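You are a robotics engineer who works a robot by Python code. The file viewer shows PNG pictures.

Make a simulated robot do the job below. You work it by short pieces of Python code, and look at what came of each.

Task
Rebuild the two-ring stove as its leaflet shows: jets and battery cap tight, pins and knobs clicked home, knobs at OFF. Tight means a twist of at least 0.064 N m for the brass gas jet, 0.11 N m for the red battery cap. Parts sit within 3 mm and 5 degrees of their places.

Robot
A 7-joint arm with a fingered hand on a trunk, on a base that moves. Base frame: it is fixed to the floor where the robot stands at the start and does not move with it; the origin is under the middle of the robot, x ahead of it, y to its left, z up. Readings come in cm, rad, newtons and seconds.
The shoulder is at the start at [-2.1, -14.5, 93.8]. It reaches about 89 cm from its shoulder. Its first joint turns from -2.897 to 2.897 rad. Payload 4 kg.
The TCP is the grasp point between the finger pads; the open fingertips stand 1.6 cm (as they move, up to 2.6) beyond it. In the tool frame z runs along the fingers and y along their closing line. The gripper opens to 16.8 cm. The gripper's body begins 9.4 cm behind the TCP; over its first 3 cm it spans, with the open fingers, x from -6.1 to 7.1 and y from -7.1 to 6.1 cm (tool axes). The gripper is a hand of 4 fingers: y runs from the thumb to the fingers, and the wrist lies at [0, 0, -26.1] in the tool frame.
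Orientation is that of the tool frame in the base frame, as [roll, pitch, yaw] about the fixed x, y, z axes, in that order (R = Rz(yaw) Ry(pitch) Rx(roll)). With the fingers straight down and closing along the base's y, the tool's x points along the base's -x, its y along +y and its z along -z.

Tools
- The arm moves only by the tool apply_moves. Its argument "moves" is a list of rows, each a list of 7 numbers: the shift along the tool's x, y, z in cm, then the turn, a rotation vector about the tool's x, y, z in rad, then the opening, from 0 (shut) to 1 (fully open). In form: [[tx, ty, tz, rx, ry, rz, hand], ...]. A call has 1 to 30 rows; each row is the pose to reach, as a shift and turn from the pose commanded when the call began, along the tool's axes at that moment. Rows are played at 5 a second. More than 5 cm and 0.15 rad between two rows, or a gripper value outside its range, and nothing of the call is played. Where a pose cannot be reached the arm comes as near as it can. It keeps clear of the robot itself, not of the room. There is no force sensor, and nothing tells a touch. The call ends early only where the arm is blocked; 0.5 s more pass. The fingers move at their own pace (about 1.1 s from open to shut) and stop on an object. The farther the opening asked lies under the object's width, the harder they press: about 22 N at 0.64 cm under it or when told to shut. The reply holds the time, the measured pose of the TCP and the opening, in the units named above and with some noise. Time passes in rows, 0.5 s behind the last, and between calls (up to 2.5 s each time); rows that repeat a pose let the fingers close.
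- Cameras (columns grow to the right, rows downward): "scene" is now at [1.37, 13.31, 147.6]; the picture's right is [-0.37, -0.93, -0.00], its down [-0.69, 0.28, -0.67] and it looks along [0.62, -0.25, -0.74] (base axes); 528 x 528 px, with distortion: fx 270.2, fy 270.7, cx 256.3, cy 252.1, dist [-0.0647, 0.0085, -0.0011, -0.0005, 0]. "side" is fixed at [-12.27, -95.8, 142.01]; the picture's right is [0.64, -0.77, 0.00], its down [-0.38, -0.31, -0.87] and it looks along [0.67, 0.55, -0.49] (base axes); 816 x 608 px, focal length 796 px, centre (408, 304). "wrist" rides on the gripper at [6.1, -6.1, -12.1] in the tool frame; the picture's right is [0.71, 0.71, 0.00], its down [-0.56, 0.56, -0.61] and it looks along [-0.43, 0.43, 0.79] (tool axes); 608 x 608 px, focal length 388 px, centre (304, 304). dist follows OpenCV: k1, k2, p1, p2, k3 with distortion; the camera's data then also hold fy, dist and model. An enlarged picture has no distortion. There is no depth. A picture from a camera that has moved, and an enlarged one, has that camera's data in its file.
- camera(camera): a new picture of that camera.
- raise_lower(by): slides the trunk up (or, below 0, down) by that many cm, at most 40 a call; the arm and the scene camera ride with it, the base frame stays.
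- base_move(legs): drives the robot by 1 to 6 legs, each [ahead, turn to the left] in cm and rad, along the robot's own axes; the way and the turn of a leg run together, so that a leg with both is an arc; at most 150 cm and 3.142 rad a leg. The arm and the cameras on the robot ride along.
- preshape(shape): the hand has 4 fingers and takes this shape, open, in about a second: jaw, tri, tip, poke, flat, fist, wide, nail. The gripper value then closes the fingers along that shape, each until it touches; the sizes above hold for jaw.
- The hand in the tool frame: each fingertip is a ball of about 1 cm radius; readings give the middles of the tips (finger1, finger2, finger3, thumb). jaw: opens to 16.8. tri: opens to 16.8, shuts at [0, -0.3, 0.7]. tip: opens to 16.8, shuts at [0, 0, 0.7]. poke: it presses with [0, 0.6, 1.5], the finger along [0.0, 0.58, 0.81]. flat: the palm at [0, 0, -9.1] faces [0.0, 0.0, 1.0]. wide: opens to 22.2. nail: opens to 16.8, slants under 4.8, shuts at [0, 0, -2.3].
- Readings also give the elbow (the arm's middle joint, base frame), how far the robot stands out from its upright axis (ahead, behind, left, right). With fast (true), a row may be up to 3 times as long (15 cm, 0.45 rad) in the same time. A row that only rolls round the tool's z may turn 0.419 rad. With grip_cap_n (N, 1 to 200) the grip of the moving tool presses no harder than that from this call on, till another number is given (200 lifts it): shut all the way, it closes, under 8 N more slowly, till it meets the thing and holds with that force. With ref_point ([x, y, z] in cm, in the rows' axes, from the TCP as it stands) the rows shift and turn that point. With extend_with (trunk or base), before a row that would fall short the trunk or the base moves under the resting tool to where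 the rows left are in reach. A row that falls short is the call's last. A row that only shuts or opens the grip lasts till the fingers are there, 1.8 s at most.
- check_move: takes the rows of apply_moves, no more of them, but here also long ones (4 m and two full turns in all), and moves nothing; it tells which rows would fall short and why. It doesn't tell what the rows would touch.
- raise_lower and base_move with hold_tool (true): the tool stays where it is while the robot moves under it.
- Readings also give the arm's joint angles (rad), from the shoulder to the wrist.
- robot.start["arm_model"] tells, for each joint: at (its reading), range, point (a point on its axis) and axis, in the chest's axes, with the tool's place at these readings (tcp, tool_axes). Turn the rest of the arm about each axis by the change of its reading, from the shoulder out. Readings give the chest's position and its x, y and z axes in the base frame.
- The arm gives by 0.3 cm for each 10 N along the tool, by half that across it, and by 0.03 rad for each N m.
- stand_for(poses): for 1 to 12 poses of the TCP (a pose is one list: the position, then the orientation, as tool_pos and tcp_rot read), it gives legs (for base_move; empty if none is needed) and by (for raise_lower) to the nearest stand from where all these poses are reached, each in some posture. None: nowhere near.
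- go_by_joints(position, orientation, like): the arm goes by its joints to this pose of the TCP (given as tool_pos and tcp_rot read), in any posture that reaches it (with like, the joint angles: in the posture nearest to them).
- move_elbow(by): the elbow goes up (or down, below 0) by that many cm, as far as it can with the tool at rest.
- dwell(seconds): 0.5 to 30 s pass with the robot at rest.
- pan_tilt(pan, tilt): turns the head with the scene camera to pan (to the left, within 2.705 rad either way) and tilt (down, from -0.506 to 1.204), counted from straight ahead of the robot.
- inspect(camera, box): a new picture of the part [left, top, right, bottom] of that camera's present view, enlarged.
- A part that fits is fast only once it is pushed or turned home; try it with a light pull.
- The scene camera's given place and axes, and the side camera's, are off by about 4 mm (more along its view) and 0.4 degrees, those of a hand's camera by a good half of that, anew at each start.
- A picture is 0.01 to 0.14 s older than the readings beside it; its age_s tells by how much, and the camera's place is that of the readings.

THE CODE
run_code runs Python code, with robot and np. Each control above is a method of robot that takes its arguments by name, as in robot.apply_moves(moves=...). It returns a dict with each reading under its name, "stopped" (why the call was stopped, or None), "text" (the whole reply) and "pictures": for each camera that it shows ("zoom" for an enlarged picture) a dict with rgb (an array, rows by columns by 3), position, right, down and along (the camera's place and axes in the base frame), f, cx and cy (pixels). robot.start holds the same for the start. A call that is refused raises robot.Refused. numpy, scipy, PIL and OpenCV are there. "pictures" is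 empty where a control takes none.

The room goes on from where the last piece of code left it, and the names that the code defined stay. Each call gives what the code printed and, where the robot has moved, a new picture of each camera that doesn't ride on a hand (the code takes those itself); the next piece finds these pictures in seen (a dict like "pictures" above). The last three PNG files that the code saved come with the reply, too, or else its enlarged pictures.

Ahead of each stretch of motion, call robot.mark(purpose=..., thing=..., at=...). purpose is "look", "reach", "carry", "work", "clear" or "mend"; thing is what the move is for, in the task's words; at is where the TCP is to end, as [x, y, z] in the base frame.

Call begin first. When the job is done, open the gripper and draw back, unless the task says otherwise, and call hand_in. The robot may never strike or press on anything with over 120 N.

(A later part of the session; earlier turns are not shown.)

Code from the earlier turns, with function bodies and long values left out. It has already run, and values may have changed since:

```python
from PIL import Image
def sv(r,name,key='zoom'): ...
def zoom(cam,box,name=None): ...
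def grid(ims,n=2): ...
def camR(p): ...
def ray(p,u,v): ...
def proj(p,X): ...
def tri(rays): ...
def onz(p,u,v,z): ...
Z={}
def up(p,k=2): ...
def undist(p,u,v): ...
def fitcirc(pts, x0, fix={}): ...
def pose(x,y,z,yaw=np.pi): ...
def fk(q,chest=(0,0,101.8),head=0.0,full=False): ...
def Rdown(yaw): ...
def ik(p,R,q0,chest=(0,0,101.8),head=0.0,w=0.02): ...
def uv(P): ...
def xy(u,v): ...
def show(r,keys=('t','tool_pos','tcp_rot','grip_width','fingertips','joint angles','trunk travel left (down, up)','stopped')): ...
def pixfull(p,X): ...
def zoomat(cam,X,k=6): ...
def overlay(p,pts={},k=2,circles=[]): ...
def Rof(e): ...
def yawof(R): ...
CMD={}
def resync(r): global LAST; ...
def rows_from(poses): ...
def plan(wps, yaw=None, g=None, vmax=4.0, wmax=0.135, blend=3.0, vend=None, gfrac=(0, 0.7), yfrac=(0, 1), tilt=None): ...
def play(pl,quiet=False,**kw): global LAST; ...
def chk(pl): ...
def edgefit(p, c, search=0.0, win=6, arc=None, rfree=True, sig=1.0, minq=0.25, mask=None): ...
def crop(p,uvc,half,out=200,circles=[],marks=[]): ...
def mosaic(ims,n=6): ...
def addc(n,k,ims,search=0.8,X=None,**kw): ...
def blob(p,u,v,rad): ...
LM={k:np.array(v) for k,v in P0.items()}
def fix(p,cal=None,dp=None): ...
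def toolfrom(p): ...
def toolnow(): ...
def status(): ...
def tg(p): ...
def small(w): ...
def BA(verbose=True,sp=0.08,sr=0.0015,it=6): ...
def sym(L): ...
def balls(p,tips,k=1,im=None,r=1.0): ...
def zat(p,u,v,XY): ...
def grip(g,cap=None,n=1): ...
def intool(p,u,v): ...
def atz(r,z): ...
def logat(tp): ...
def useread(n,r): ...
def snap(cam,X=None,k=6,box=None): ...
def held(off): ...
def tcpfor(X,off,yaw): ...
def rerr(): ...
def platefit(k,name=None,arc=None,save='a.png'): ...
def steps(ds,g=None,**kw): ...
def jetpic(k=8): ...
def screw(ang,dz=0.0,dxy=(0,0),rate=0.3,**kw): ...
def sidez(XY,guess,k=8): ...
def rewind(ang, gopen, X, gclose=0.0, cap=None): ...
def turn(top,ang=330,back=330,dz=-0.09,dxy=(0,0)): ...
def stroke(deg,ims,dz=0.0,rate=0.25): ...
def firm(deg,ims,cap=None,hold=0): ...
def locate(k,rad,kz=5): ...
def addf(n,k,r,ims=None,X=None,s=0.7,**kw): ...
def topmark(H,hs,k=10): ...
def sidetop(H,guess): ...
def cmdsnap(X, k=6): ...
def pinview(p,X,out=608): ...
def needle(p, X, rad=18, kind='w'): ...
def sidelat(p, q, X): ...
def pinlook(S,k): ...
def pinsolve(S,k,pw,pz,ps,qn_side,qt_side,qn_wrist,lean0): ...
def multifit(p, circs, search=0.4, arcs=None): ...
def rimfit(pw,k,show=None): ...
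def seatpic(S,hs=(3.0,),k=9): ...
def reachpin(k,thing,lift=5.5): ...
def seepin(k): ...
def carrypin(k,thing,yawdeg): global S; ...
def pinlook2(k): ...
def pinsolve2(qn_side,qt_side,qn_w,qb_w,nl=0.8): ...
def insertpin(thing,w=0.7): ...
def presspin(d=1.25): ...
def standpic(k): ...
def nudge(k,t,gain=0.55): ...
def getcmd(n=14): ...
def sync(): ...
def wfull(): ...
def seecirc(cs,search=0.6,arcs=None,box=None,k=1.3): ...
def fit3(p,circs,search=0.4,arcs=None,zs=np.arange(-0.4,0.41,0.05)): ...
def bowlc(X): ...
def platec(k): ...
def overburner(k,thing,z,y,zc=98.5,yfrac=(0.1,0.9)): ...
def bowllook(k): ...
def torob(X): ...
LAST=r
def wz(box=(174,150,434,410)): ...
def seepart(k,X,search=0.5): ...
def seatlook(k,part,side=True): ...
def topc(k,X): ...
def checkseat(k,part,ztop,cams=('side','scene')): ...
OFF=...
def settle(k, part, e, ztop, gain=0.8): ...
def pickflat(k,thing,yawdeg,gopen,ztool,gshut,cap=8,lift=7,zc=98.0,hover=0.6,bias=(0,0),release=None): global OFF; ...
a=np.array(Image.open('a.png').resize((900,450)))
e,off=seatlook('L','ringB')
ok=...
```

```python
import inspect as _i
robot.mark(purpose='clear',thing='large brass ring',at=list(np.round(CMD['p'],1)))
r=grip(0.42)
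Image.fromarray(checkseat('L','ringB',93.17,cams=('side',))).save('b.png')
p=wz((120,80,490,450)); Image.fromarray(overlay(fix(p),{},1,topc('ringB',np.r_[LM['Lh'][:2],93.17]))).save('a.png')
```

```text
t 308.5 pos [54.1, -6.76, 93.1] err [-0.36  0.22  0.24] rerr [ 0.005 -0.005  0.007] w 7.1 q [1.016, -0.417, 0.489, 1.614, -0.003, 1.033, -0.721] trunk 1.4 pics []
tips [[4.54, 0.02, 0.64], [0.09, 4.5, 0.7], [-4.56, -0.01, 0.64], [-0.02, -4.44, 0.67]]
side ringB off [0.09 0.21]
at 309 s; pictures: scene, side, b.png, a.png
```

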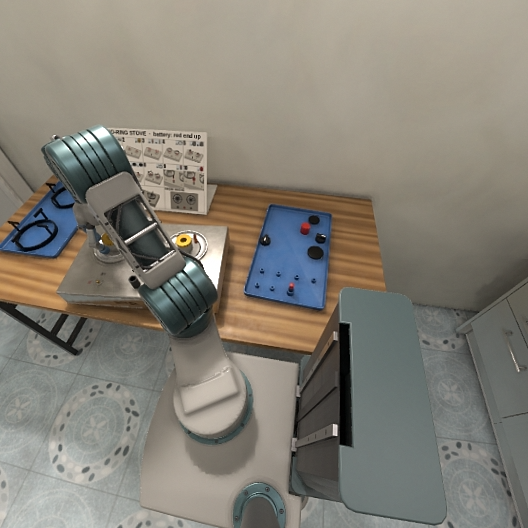

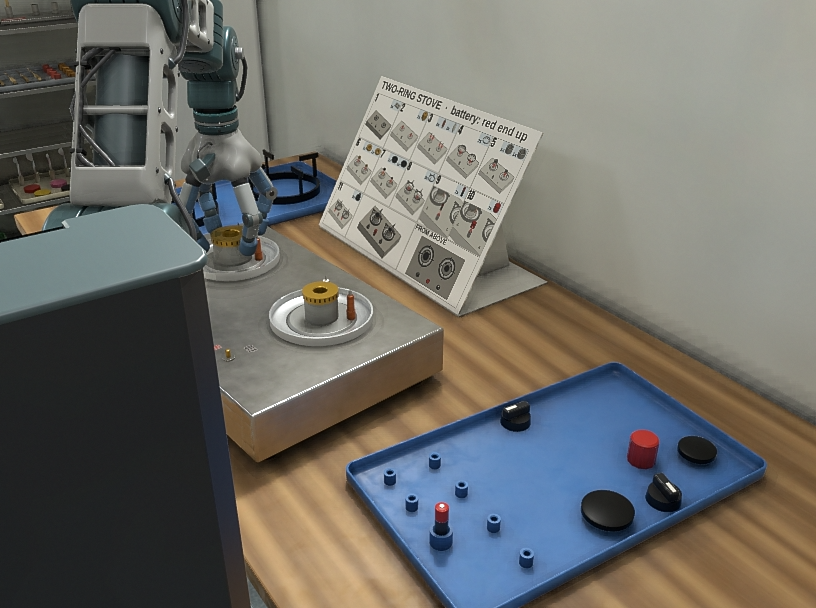

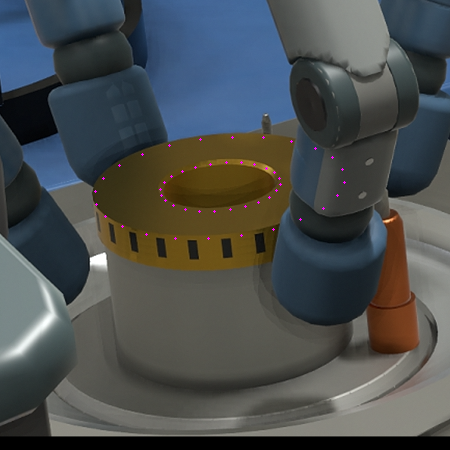

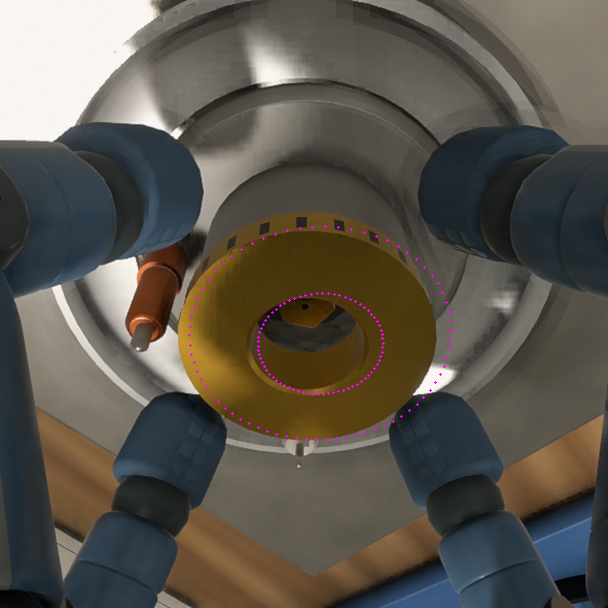

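```python
ok=pickflat('capB','large black cap',205,0.375,0.5,0.2,cap=8,lift=7,bias=(0.03,0.08)); print(ok,OFF)
Image.fromarray(np.vstack([checkseat('L','ringB',93.17),checkseat('R','ringS',93.17)])).save('b.png')
```

```text
t 313.6 pos [49.7, -72.04, 82.92] err [-0.03  0.18  0.01] rerr [ 0.006 -0.002  0.007] w 6.36 q [2.164, -0.312, 0.628, 1.794, -0.007, 0.721, -2.578] trunk 1.4 pics []
capB in tool [ 0.101 -0.154  1.249] off [-0.113 -0.195 -0.15 ]
move [ 0.025 -0.147 -0.749]
t 314.4 pos [49.87, -72.19, 82.18] err [0.11 0.18 0.02] rerr [ 0.006 -0.002  0.007] w 6.36 q [2.164, -0.307, 0.653, 1.785, -0.007, 0.705, -2.581] trunk 1.4 pics []
capB in tool [0.087 0.055 0.501] off [-0.166 -0.152 -0.15 ]
t 315.4 pos [49.85, -72.17, 82.13] err [ 0.09  0.2  -0.03] rerr [ 0.006 -0.002  0.007] w 5.06 q [2.164, -0.309, 0.653, 1.787, -0.007, 0.703, -2.58] trunk 1.4 pics []
tips [[3.44, 0.04, 0.7], [-0.04, 3.53, 0.68], [-3.52, 0.06, 0.56], [-0.06, -3.39, 0.67]]
capB in tool [0.018 0.04  0.451] off [-0.097 -0.136 -0.1  ]
True [0.018 0.04  0.451]
side ringB off [ 0.095 -0.41 ]
scene ringB off [0.19  0.155]
side ringS off [0.005 0.05 ]
scene ringS off [0.05  0.025]
at 315 s; pictures: scene, side, a.png, b.png
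```

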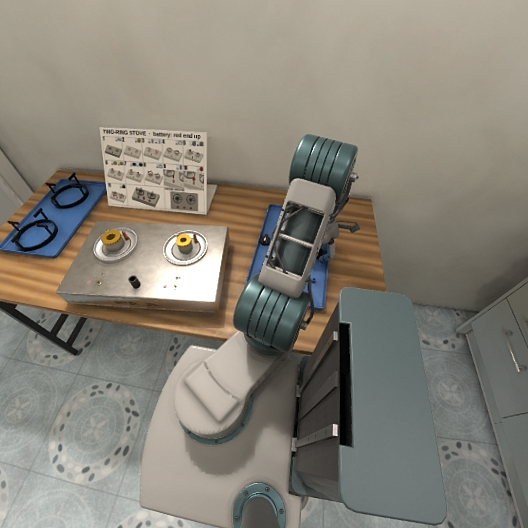

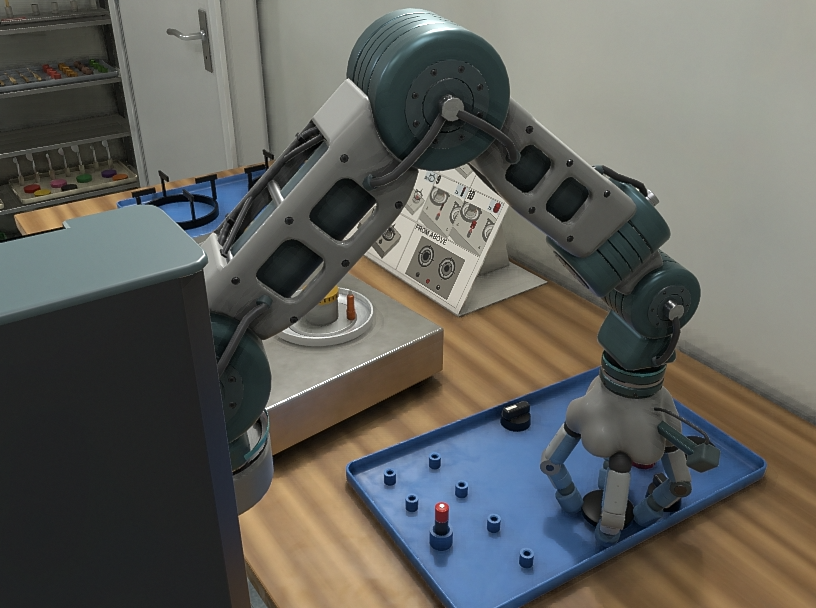

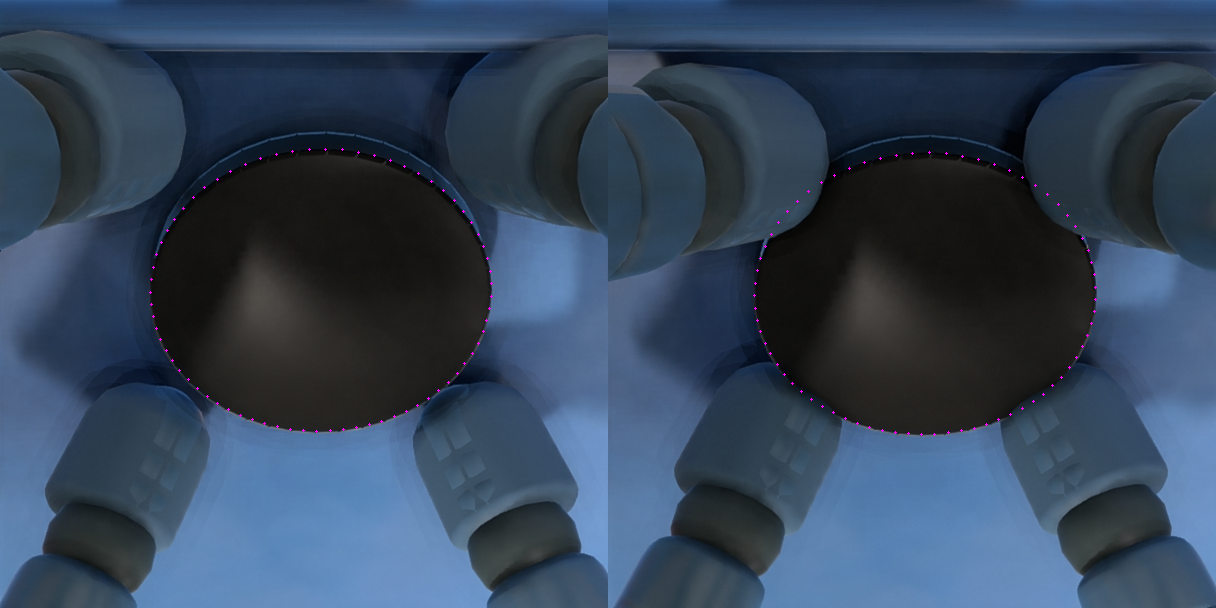

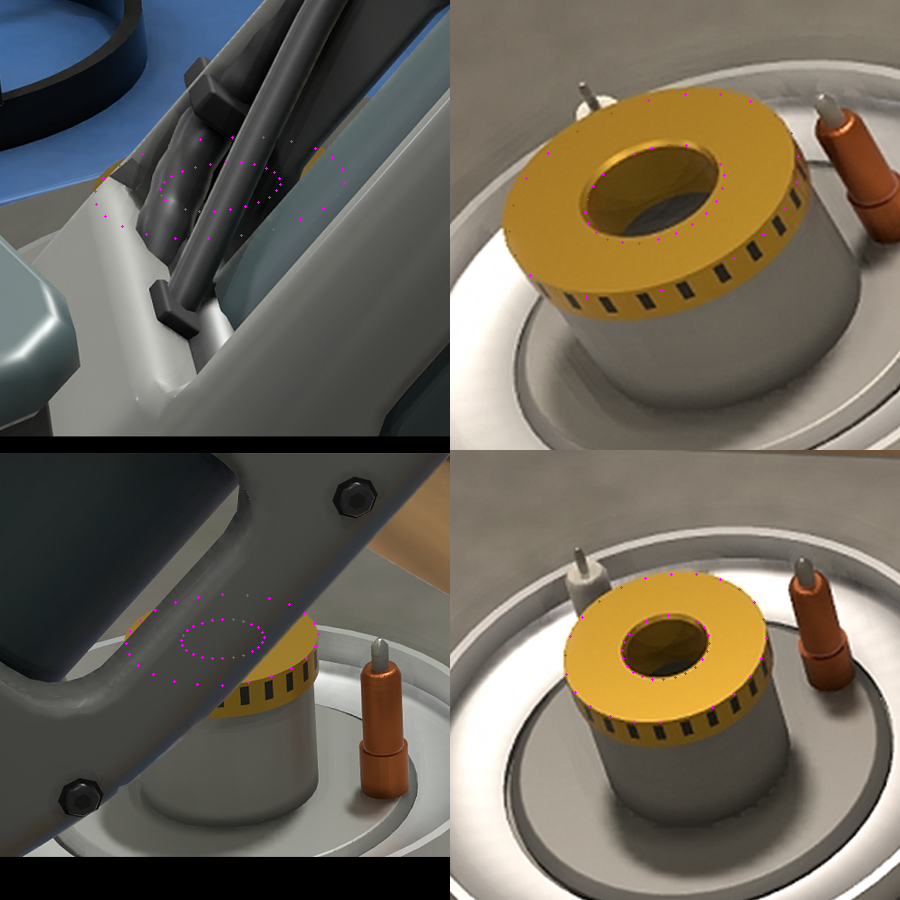

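```python
r=overburner('L','large black cap',95.3,np.radians(170.3),zc=99); e,off=seatlook('L','capB')
```

```text
t 320.7 pos [53.86, -6.84, 95.6] err [-0.38  0.07  0.3 ] rerr [ 0.003 -0.003  0.004] w 5.12 q [0.995, -0.394, 0.44, 1.595, 0.002, 1.101, -0.724] trunk 1.4 pics []
slip [ 0.012 -0.011  0.05 ] arm err [-0.235  0.045] read err [-0.375  0.071  0.3  ] part - seat [-0.223  0.04 ]
at 321 s; pictures: scene, side, a.png
```

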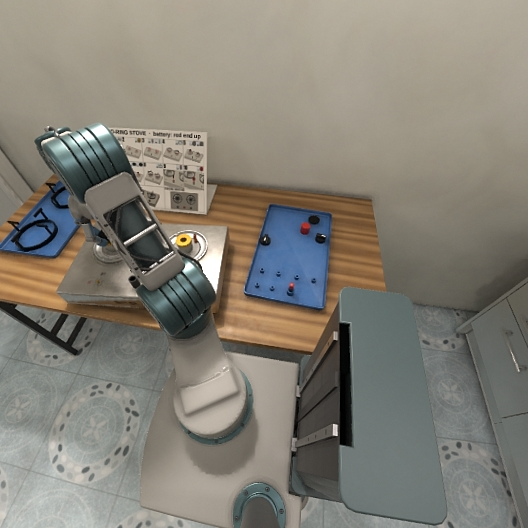

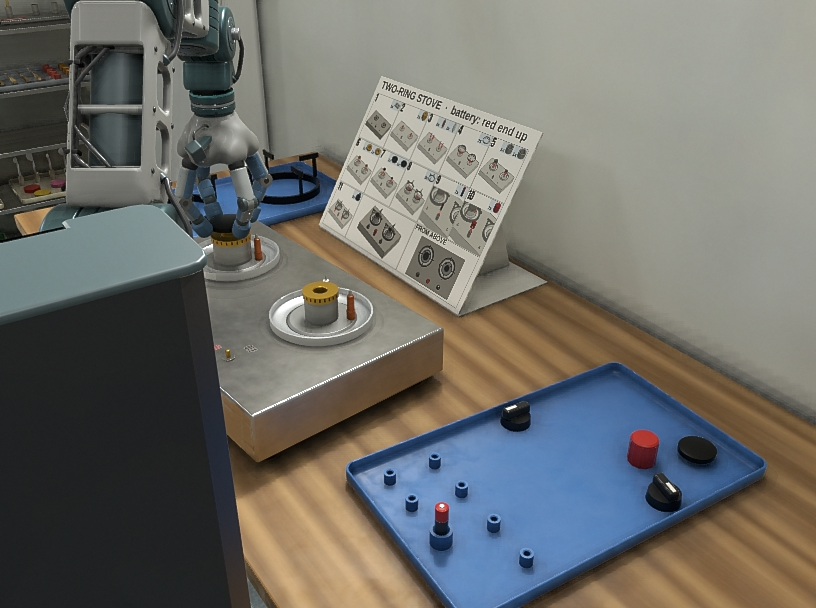

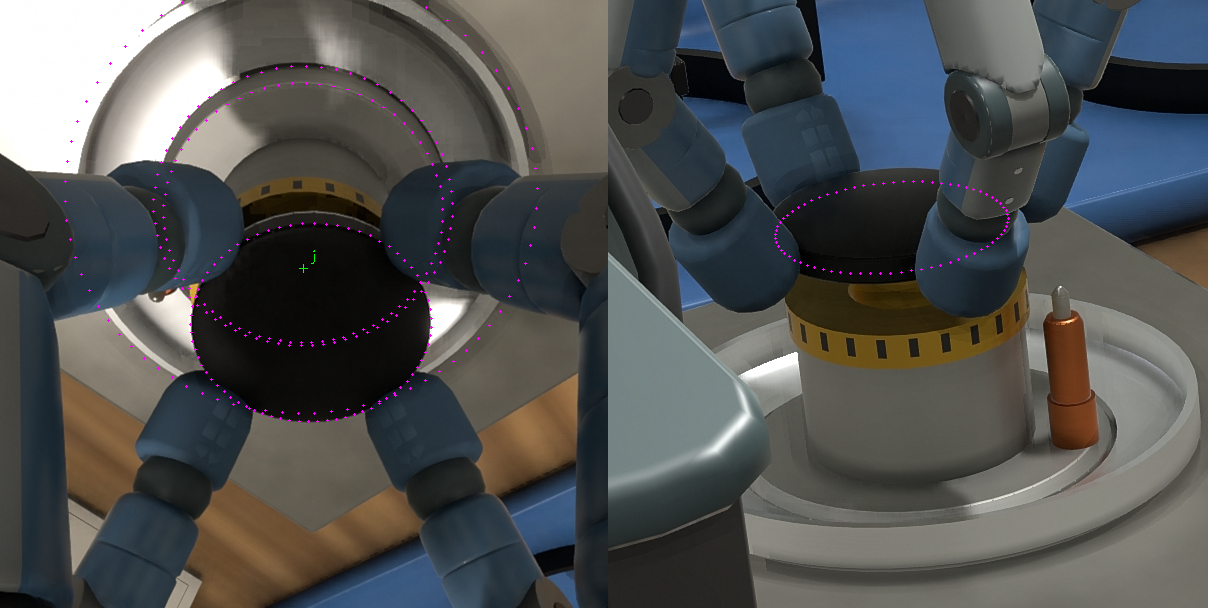

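```python
p=wz(); Xb=CMD['p']+p['tR']@OFF; o3=fit3(p,topc('capB',Xb),0.4); print(o3, LAST['fingertips'])
ps=snap('side',LM['Lh']+[0,0,4],10)
Image.fromarray(np.hstack([overlay(fix(p),{},1,topc('capB',Xb)),(np.clip(ps['rgb']/255.,0,1)**0.6*255).astype(np.uint8)])).save('a.png')
```

```text
[ 0.012 -0.011  0.05 ] [[3.44, 0.04, 0.7], [-0.03, 3.54, 0.68], [-3.38, 0.04, 0.59], [0.02, -3.41, 0.57]]
at 321 s; pictures: a.png
```

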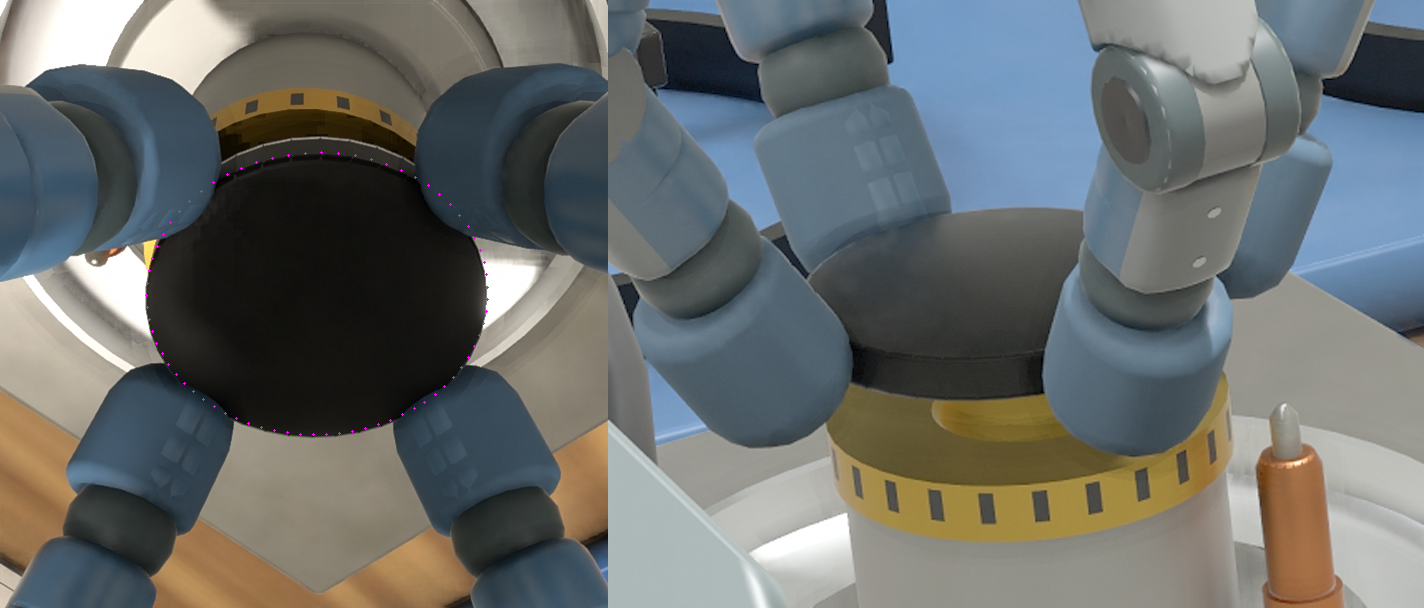

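```python
ok=settle('L','capB',e*1.15,93.95); print(ok)
ps=snap('side',LM['Lh']+[0,0,3.5],10); Image.fromarray((np.clip(ps['rgb']/255.,0,1)**0.6*255).astype(np.uint8)).save('b.png')
```

```text
t 321.6 pos [54.09, -6.77, 95.3] err [-0.35  0.18  0.45] rerr [ 0.003 -0.003  0.004] w 5.1 q [0.995, -0.391, 0.452, 1.592, 0.0, 1.093, -0.726] trunk 1.4 pics []
slip [ 0.017 -0.011  0.05 ] arm err [-0.25  0.18] read err [-0.35   0.177  0.45 ] part - seat [-0.028  0.138]
t 322.8 pos [54.16, -7.02, 94.23] err [-0.3   0.04  0.28] rerr [ 0.005 -0.003  0.004] w 5.14 q [1.04, -0.447, 0.473, 1.595, 0.0, 1.065, -0.716] trunk 1.4 pics []
slip [ 0.004 -0.008  0.1  ] arm err [-0.195  0.025] read err [-0.302  0.038  0.279] part - seat [ 0.037 -0.123]
top z 93.77879556379754 want 93.95
True
at 323 s; pictures: scene, side, a.png, b.png
```

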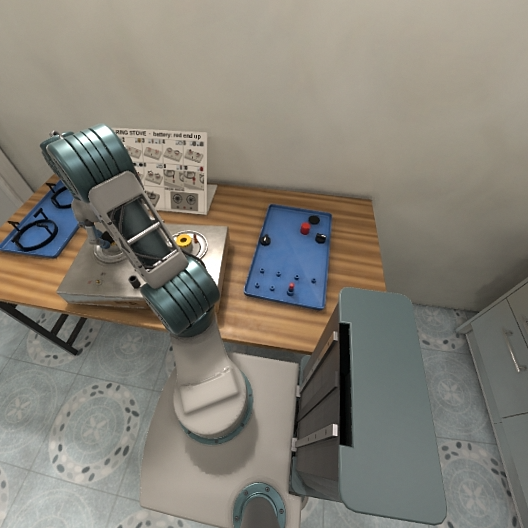

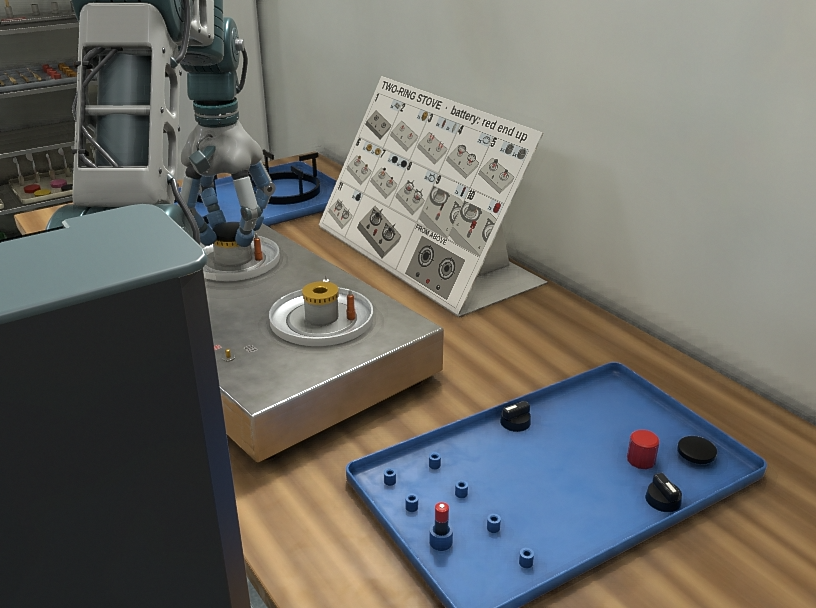

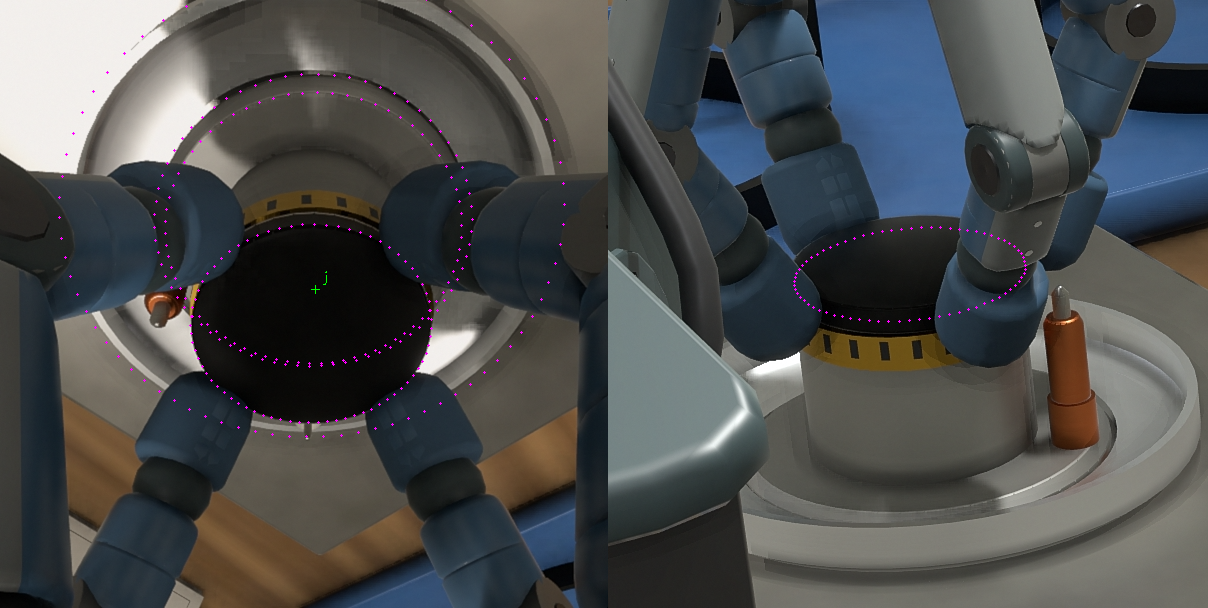

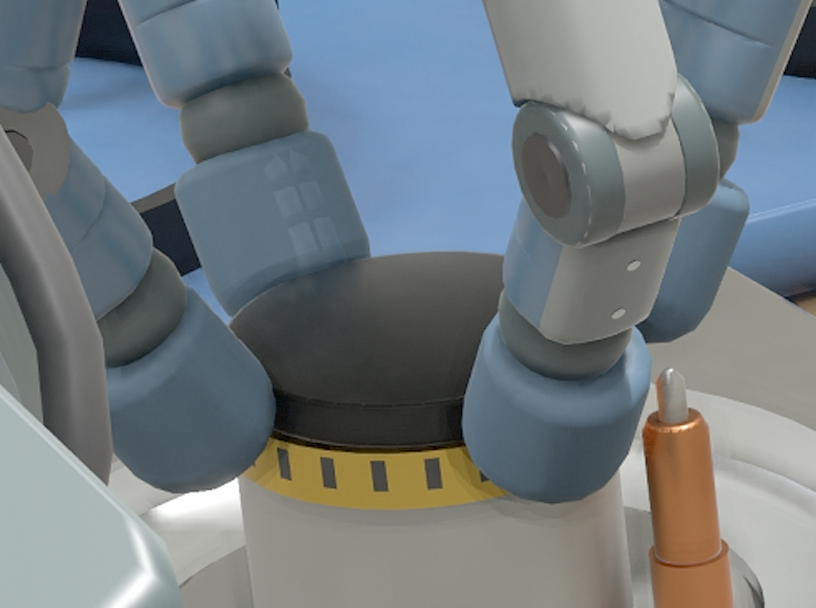

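```python
robot.mark(purpose='clear',thing='large black cap',at=list(np.round(CMD['p'],1)))
r=grip(0.42)
ps=snap('side',LM['Lh']+[0,0,3.5],10); Image.fromarray((np.clip(ps['rgb']/255.,0,1)**0.6*255).astype(np.uint8)).save('b.png')
print(LM['capS'],LM['red'],LM['k2mark'])
```

```text
t 323.8 pos [54.17, -7.06, 94.22] err [-0.29 -0.    0.27] rerr [ 0.003 -0.003  0.004] w 7.05 q [1.04, -0.445, 0.475, 1.595, 0.0, 1.066, -0.717] trunk 1.4 pics []
tips [[4.56, -0.08, 0.76], [0.0, 4.52, 0.69], [-4.51, -0.01, 0.55], [0.02, -4.45, 0.7]]
[ 65.445 -75.683  81.813] [ 60.708 -70.961  83.841] [ 55.665 -76.44   83.064]
at 324 s; pictures: scene, side, b.png
```

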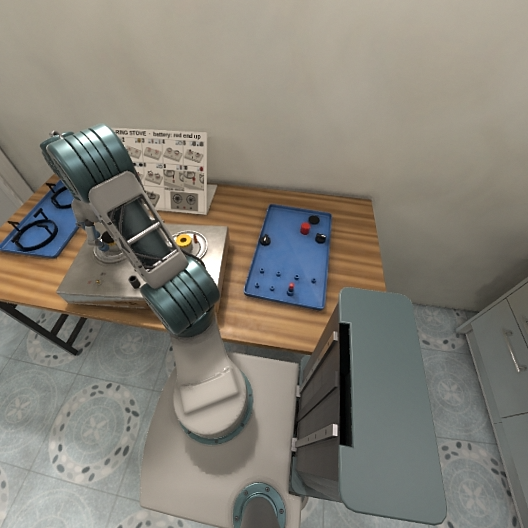

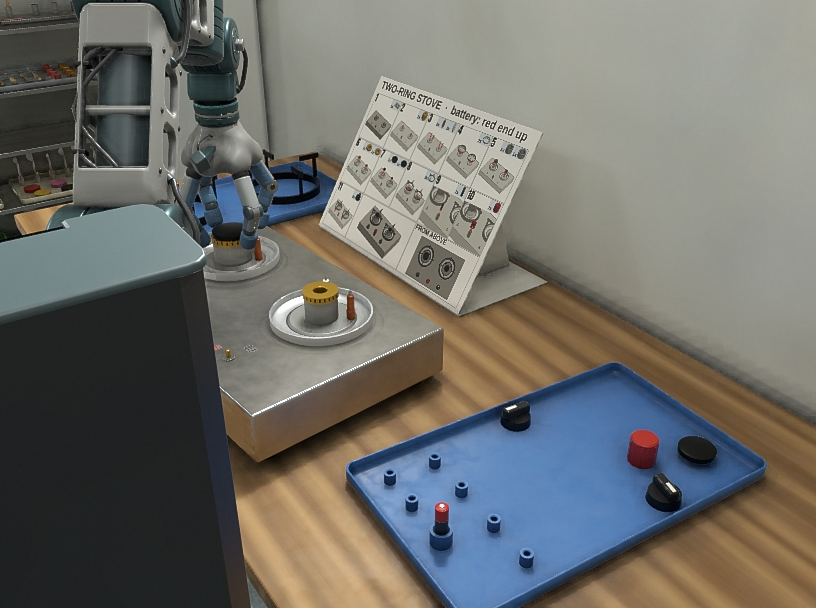

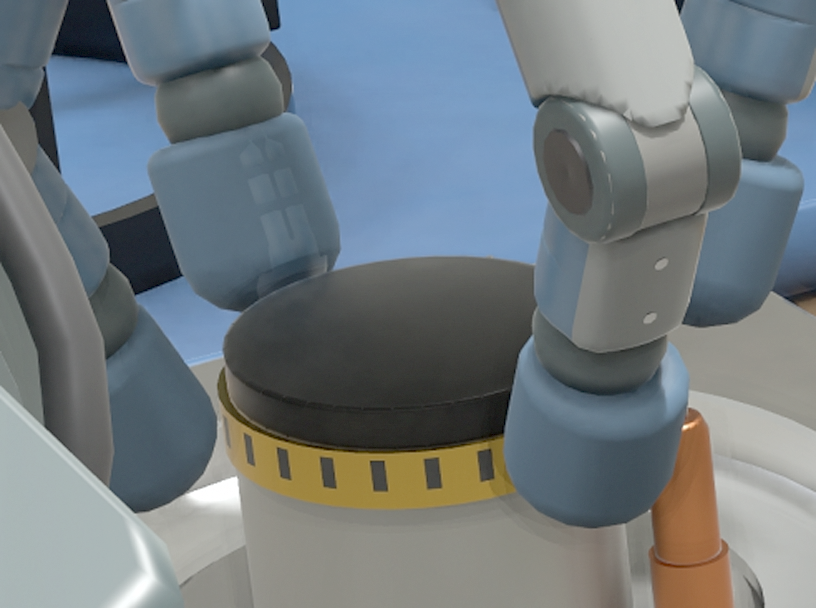

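```python
ok=pickflat('capS','small black cap',194,0.315,0.5,0.15,cap=8,lift=6,bias=(0,0.05)); print(ok,OFF)
```

```text
t 329.1 pos [65.24, -75.5, 82.84] err [-0.09  0.23 -0.07] rerr [ 0.005 -0.004  0.005] w 5.24 q [1.859, -0.01, 1.203, 0.712, -0.017, 1.229, -2.367] trunk 1.4 pics []
capS in tool [-0.139 -0.212  1.15 ] off [ 0.072 -0.216 -0.05 ]
move [ 0.198 -0.171 -0.65 ]
t 329.9 pos [65.5, -75.64, 82.28] err [-0.02  0.26  0.02] rerr [ 0.005 -0.004  0.005] w 5.24 q [1.857, -0.009, 1.241, 0.658, -0.019, 1.243, -2.367] trunk 1.4 pics []
capS in tool [ 0.108 -0.017  0.599] off [-0.019 -0.26  -0.15 ]
t 331.1 pos [65.51, -75.63, 82.25] err [-0.01  0.27 -0.01] rerr [ 0.004 -0.003  0.005] w 4.08 q [1.855, -0.009, 1.241, 0.658, -0.019, 1.243, -2.365] trunk 1.4 pics []
tips [[2.91, 0.03, 0.64], [0.0, 2.88, 0.65], [-2.89, 0.01, 0.62], [-0.06, -2.82, 0.62]]
capS in tool [0.032 0.061 0.55 ] off [ 0.034 -0.167 -0.1  ]
True [0.032 0.061 0.55 ]
at 331 s; pictures: scene, side, a.png
```

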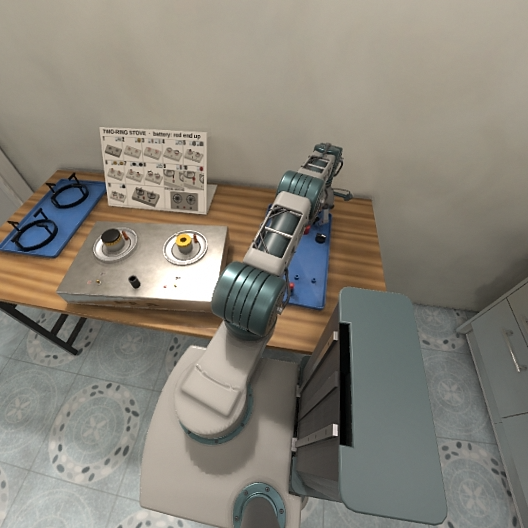

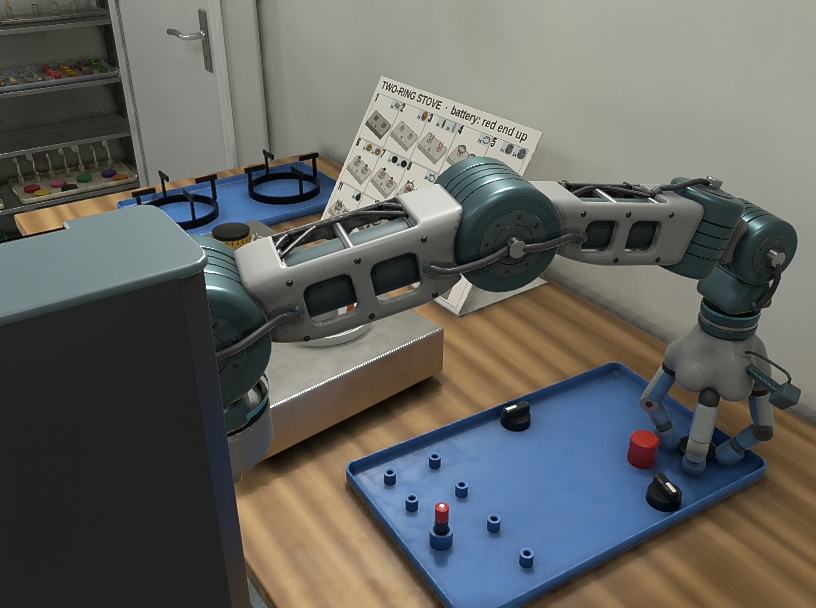

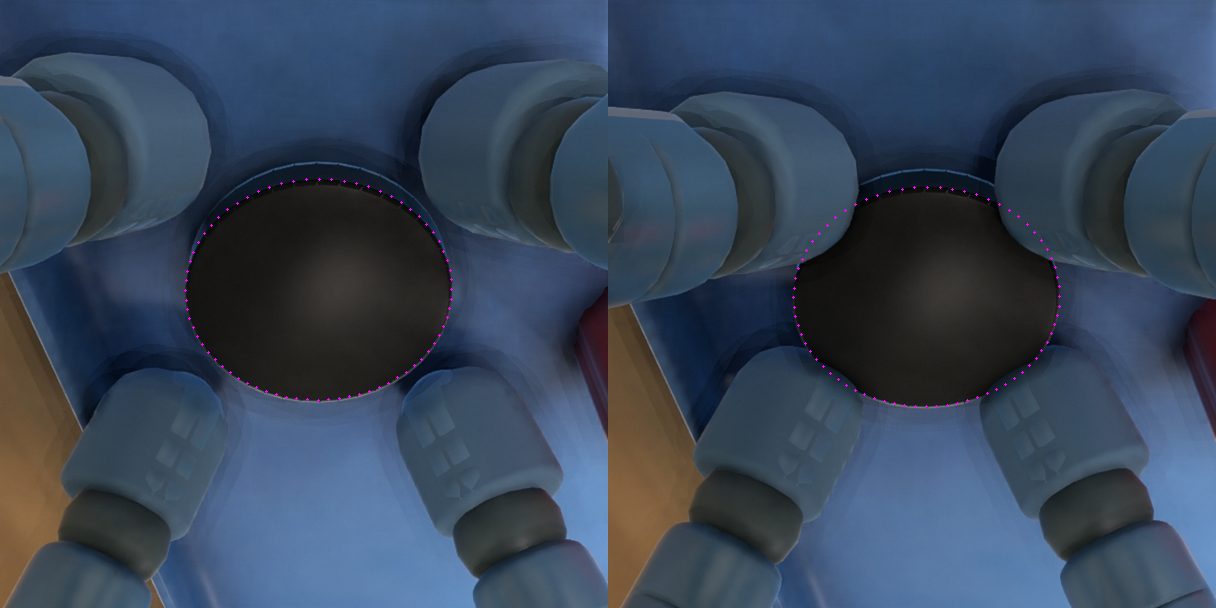

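```python
Z['sc2_tube']=snap('scene',LM['tube']-[0,0,1.5],8); Z['sc2_Lsp']=snap('scene',np.array([40.4,-4.6,89.3]),7); Z['sc2_Rsp']=snap('scene',LM['Rsp']-[0,0,0.5],7)
Image.fromarray(np.hstack([Z[k]['rgb'] for k in('sc2_tube','sc2_Lsp','sc2_Rsp')])).save('b.png')
y=np.radians(170.3); C=LM['Rh']; T=tcpfor([C[0],C[1],0],OFF*[1,1,0],y); T[2]=95.3; T[:2]+=[0.15,-0.1]
robot.mark(purpose='carry',thing='small black cap',at=list(np.round(T,1)))
r=play(plan([CMD['p']+[0,0,7.5],[58,-55,98],[T[0],T[1],99.5],T],yaw=y,blend=4,yfrac=(0.15,0.9)))
e,off=seatlook('R','capS')
```

```text
t 335.2 pos [50.47, -29.71, 95.37] err [-0.04 -0.04  0.07] rerr [ 0.006 -0.003  0.007] w 4.07 q [1.33, -0.351, 0.028, 2.169, -0.009, 0.941, -1.096] trunk 1.4 pics []
slip [ 0.017 -0.021  0.05 ] arm err [0.1   0.075] read err [-0.044 -0.039  0.07 ] part - seat [ 0.268 -0.044]
at 335 s; pictures: scene, side, b.png, a.png
```

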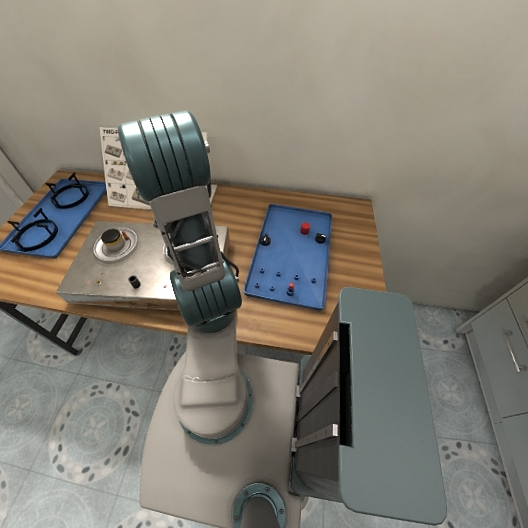

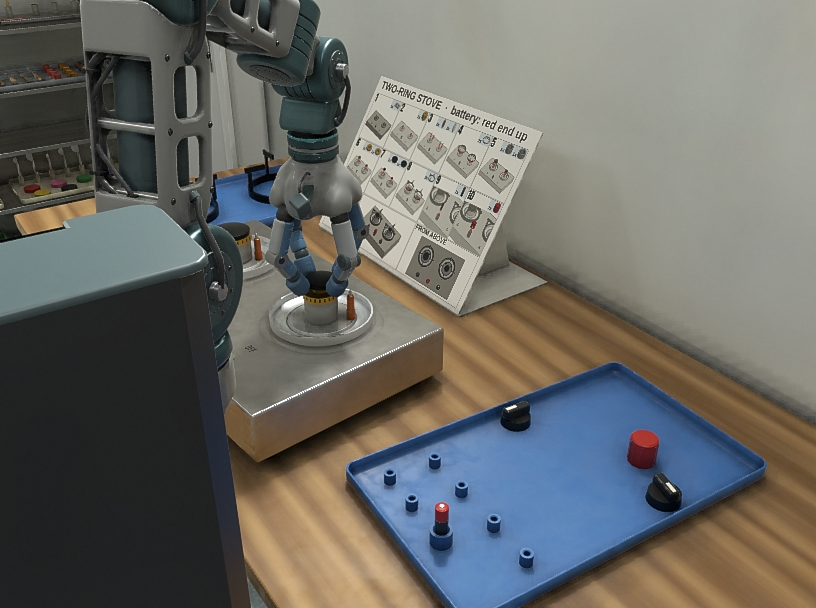

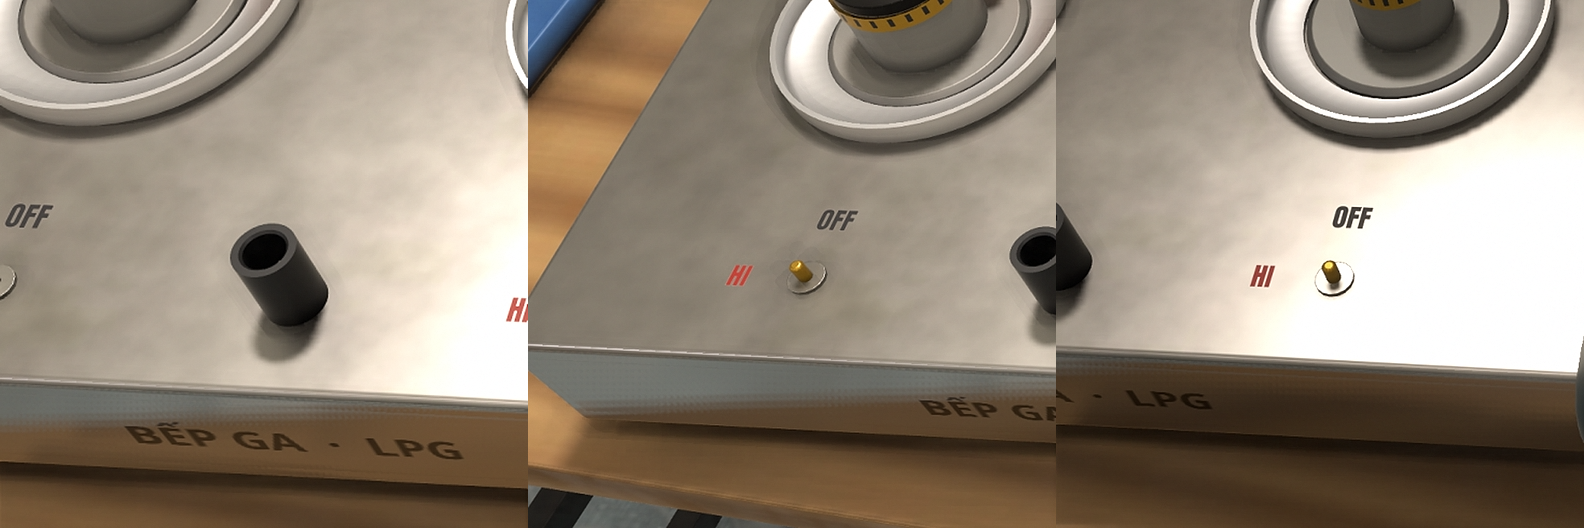

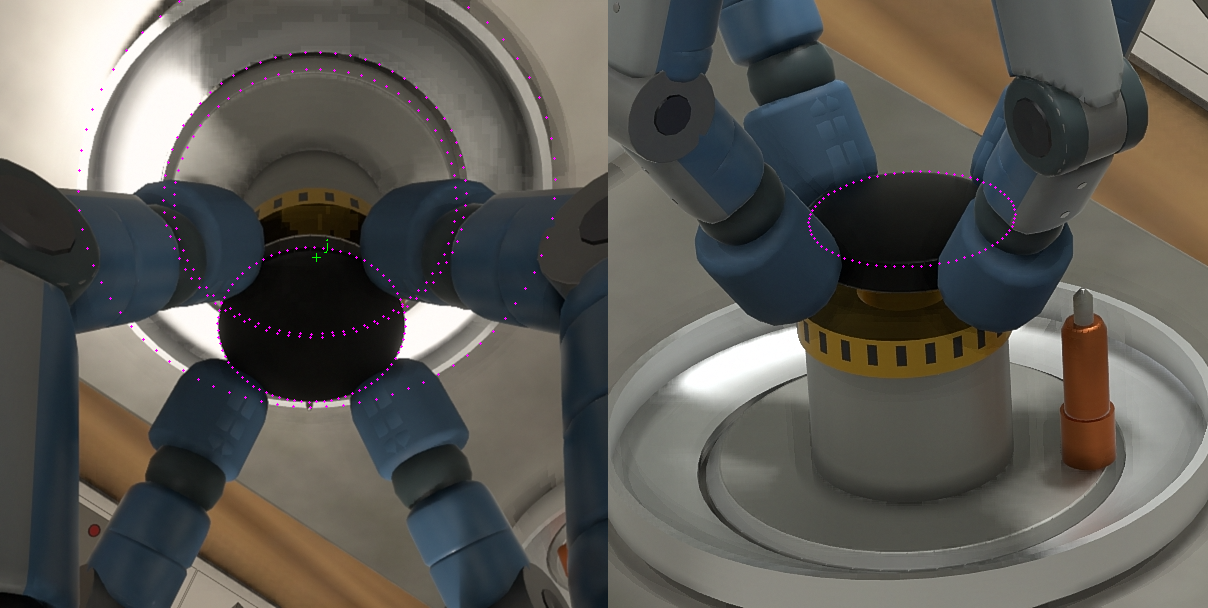

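```python
d=-e*0.8; r=steps([[d[0],d[1],-0.1],[d[0],d[1],-0.3]]); e,off=seatlook('R','capS')
if np.linalg.norm(e)<0.16:
    d=-e*0.7; h=LAST['tool_pos'][2]-OFF[2]-93.72; r=steps([[d[0],d[1],-h*(i+1)/3] for i in range(3)]); e,off=seatlook('R','capS'); print(LAST['tool_pos'][2]-OFF[2])
ps=snap('side',LM['Rh']+[0,0,3.5],10); Image.fromarray((np.clip(ps['rgb']/255.,0,1)**0.6*255).astype(np.uint8)).save('b.png')
```

```text
t 336.0 pos [50.41, -29.62, 95.15] err [0.11 0.02 0.15] rerr [ 0.006 -0.001  0.009] w 4.07 q [1.33, -0.351, 0.028, 2.175, -0.009, 0.934, -1.096] trunk 1.4 pics []
slip [ 0.018 -0.022  0.05 ] arm err [0.25  0.095] read err [0.111 0.016 0.15 ] part - seat [0.203 0.011]
at 336 s; pictures: scene, side, a.png, b.png
```

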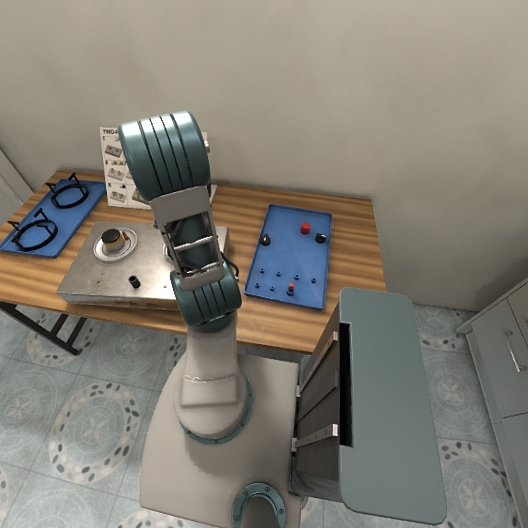

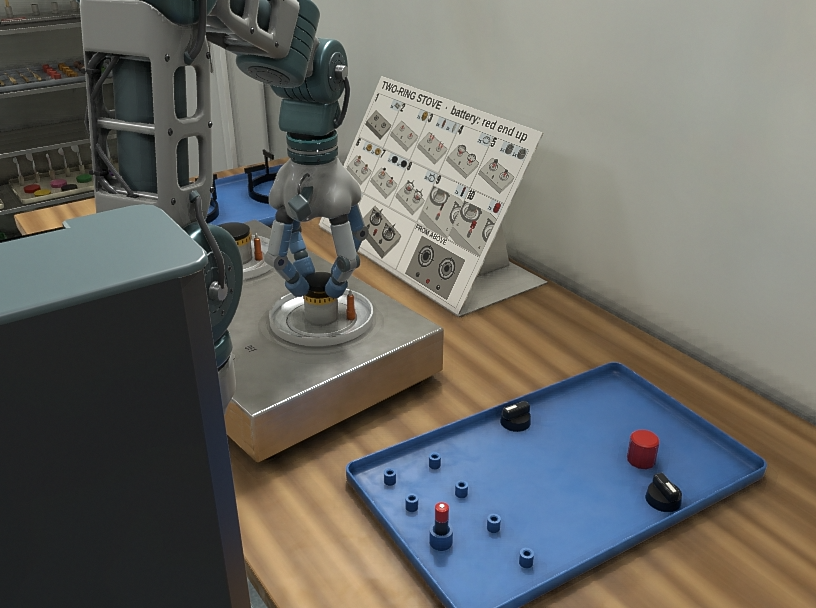

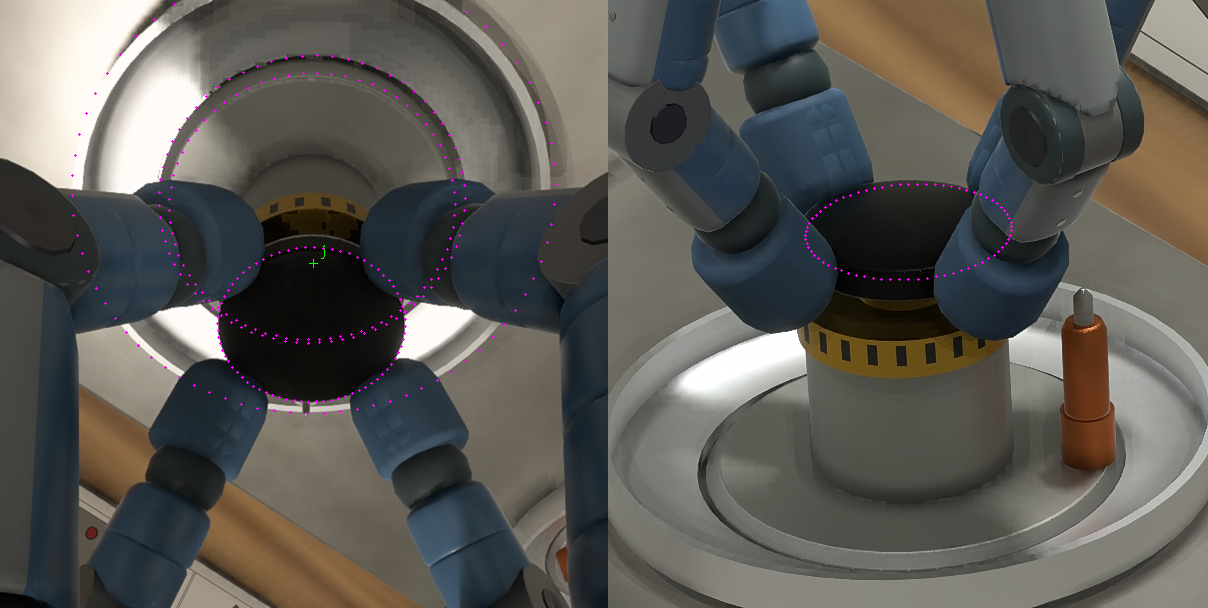

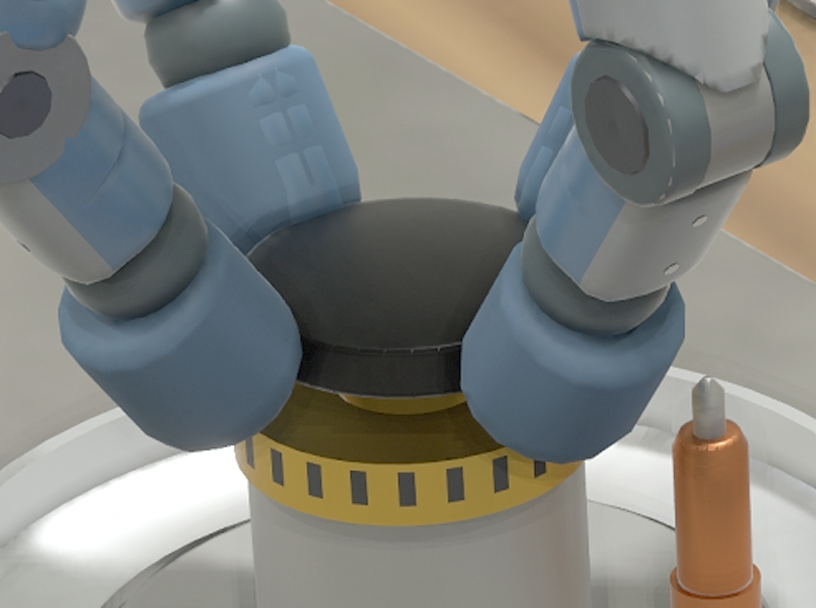

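```python
d=np.array([-0.13,-0.02]); h=LAST['tool_pos'][2]-OFF[2]-0.05-93.72; print(h)
r=steps([[d[0],d[1],-h*(i+1)/3] for i in range(3)]); e,off=seatlook('R','capS'); print(LAST['tool_pos'][2]-OFF[2])
ps=snap('side',LM['Rh']+[0,0,3.5],10); Image.fromarray((np.clip(ps['rgb']/255.,0,1)**0.6*255).astype(np.uint8)).save('b.png')
```

```text
0.8298577889806324
t 337.1 pos [50.15, -29.54, 94.51] err [-0.02  0.12  0.34] rerr [ 0.007 -0.005  0.007] w 4.11 q [1.328, -0.354, 0.033, 2.197, -0.007, 0.906, -1.093] trunk 1.4 pics []
slip [ 0.052 -0.017  0.05 ] arm err [0.145 0.165] read err [-0.019  0.116  0.34 ] part - seat [0.005 0.066]
93.95985778898063
at 337 s; pictures: scene, side, a.png, b.png
```

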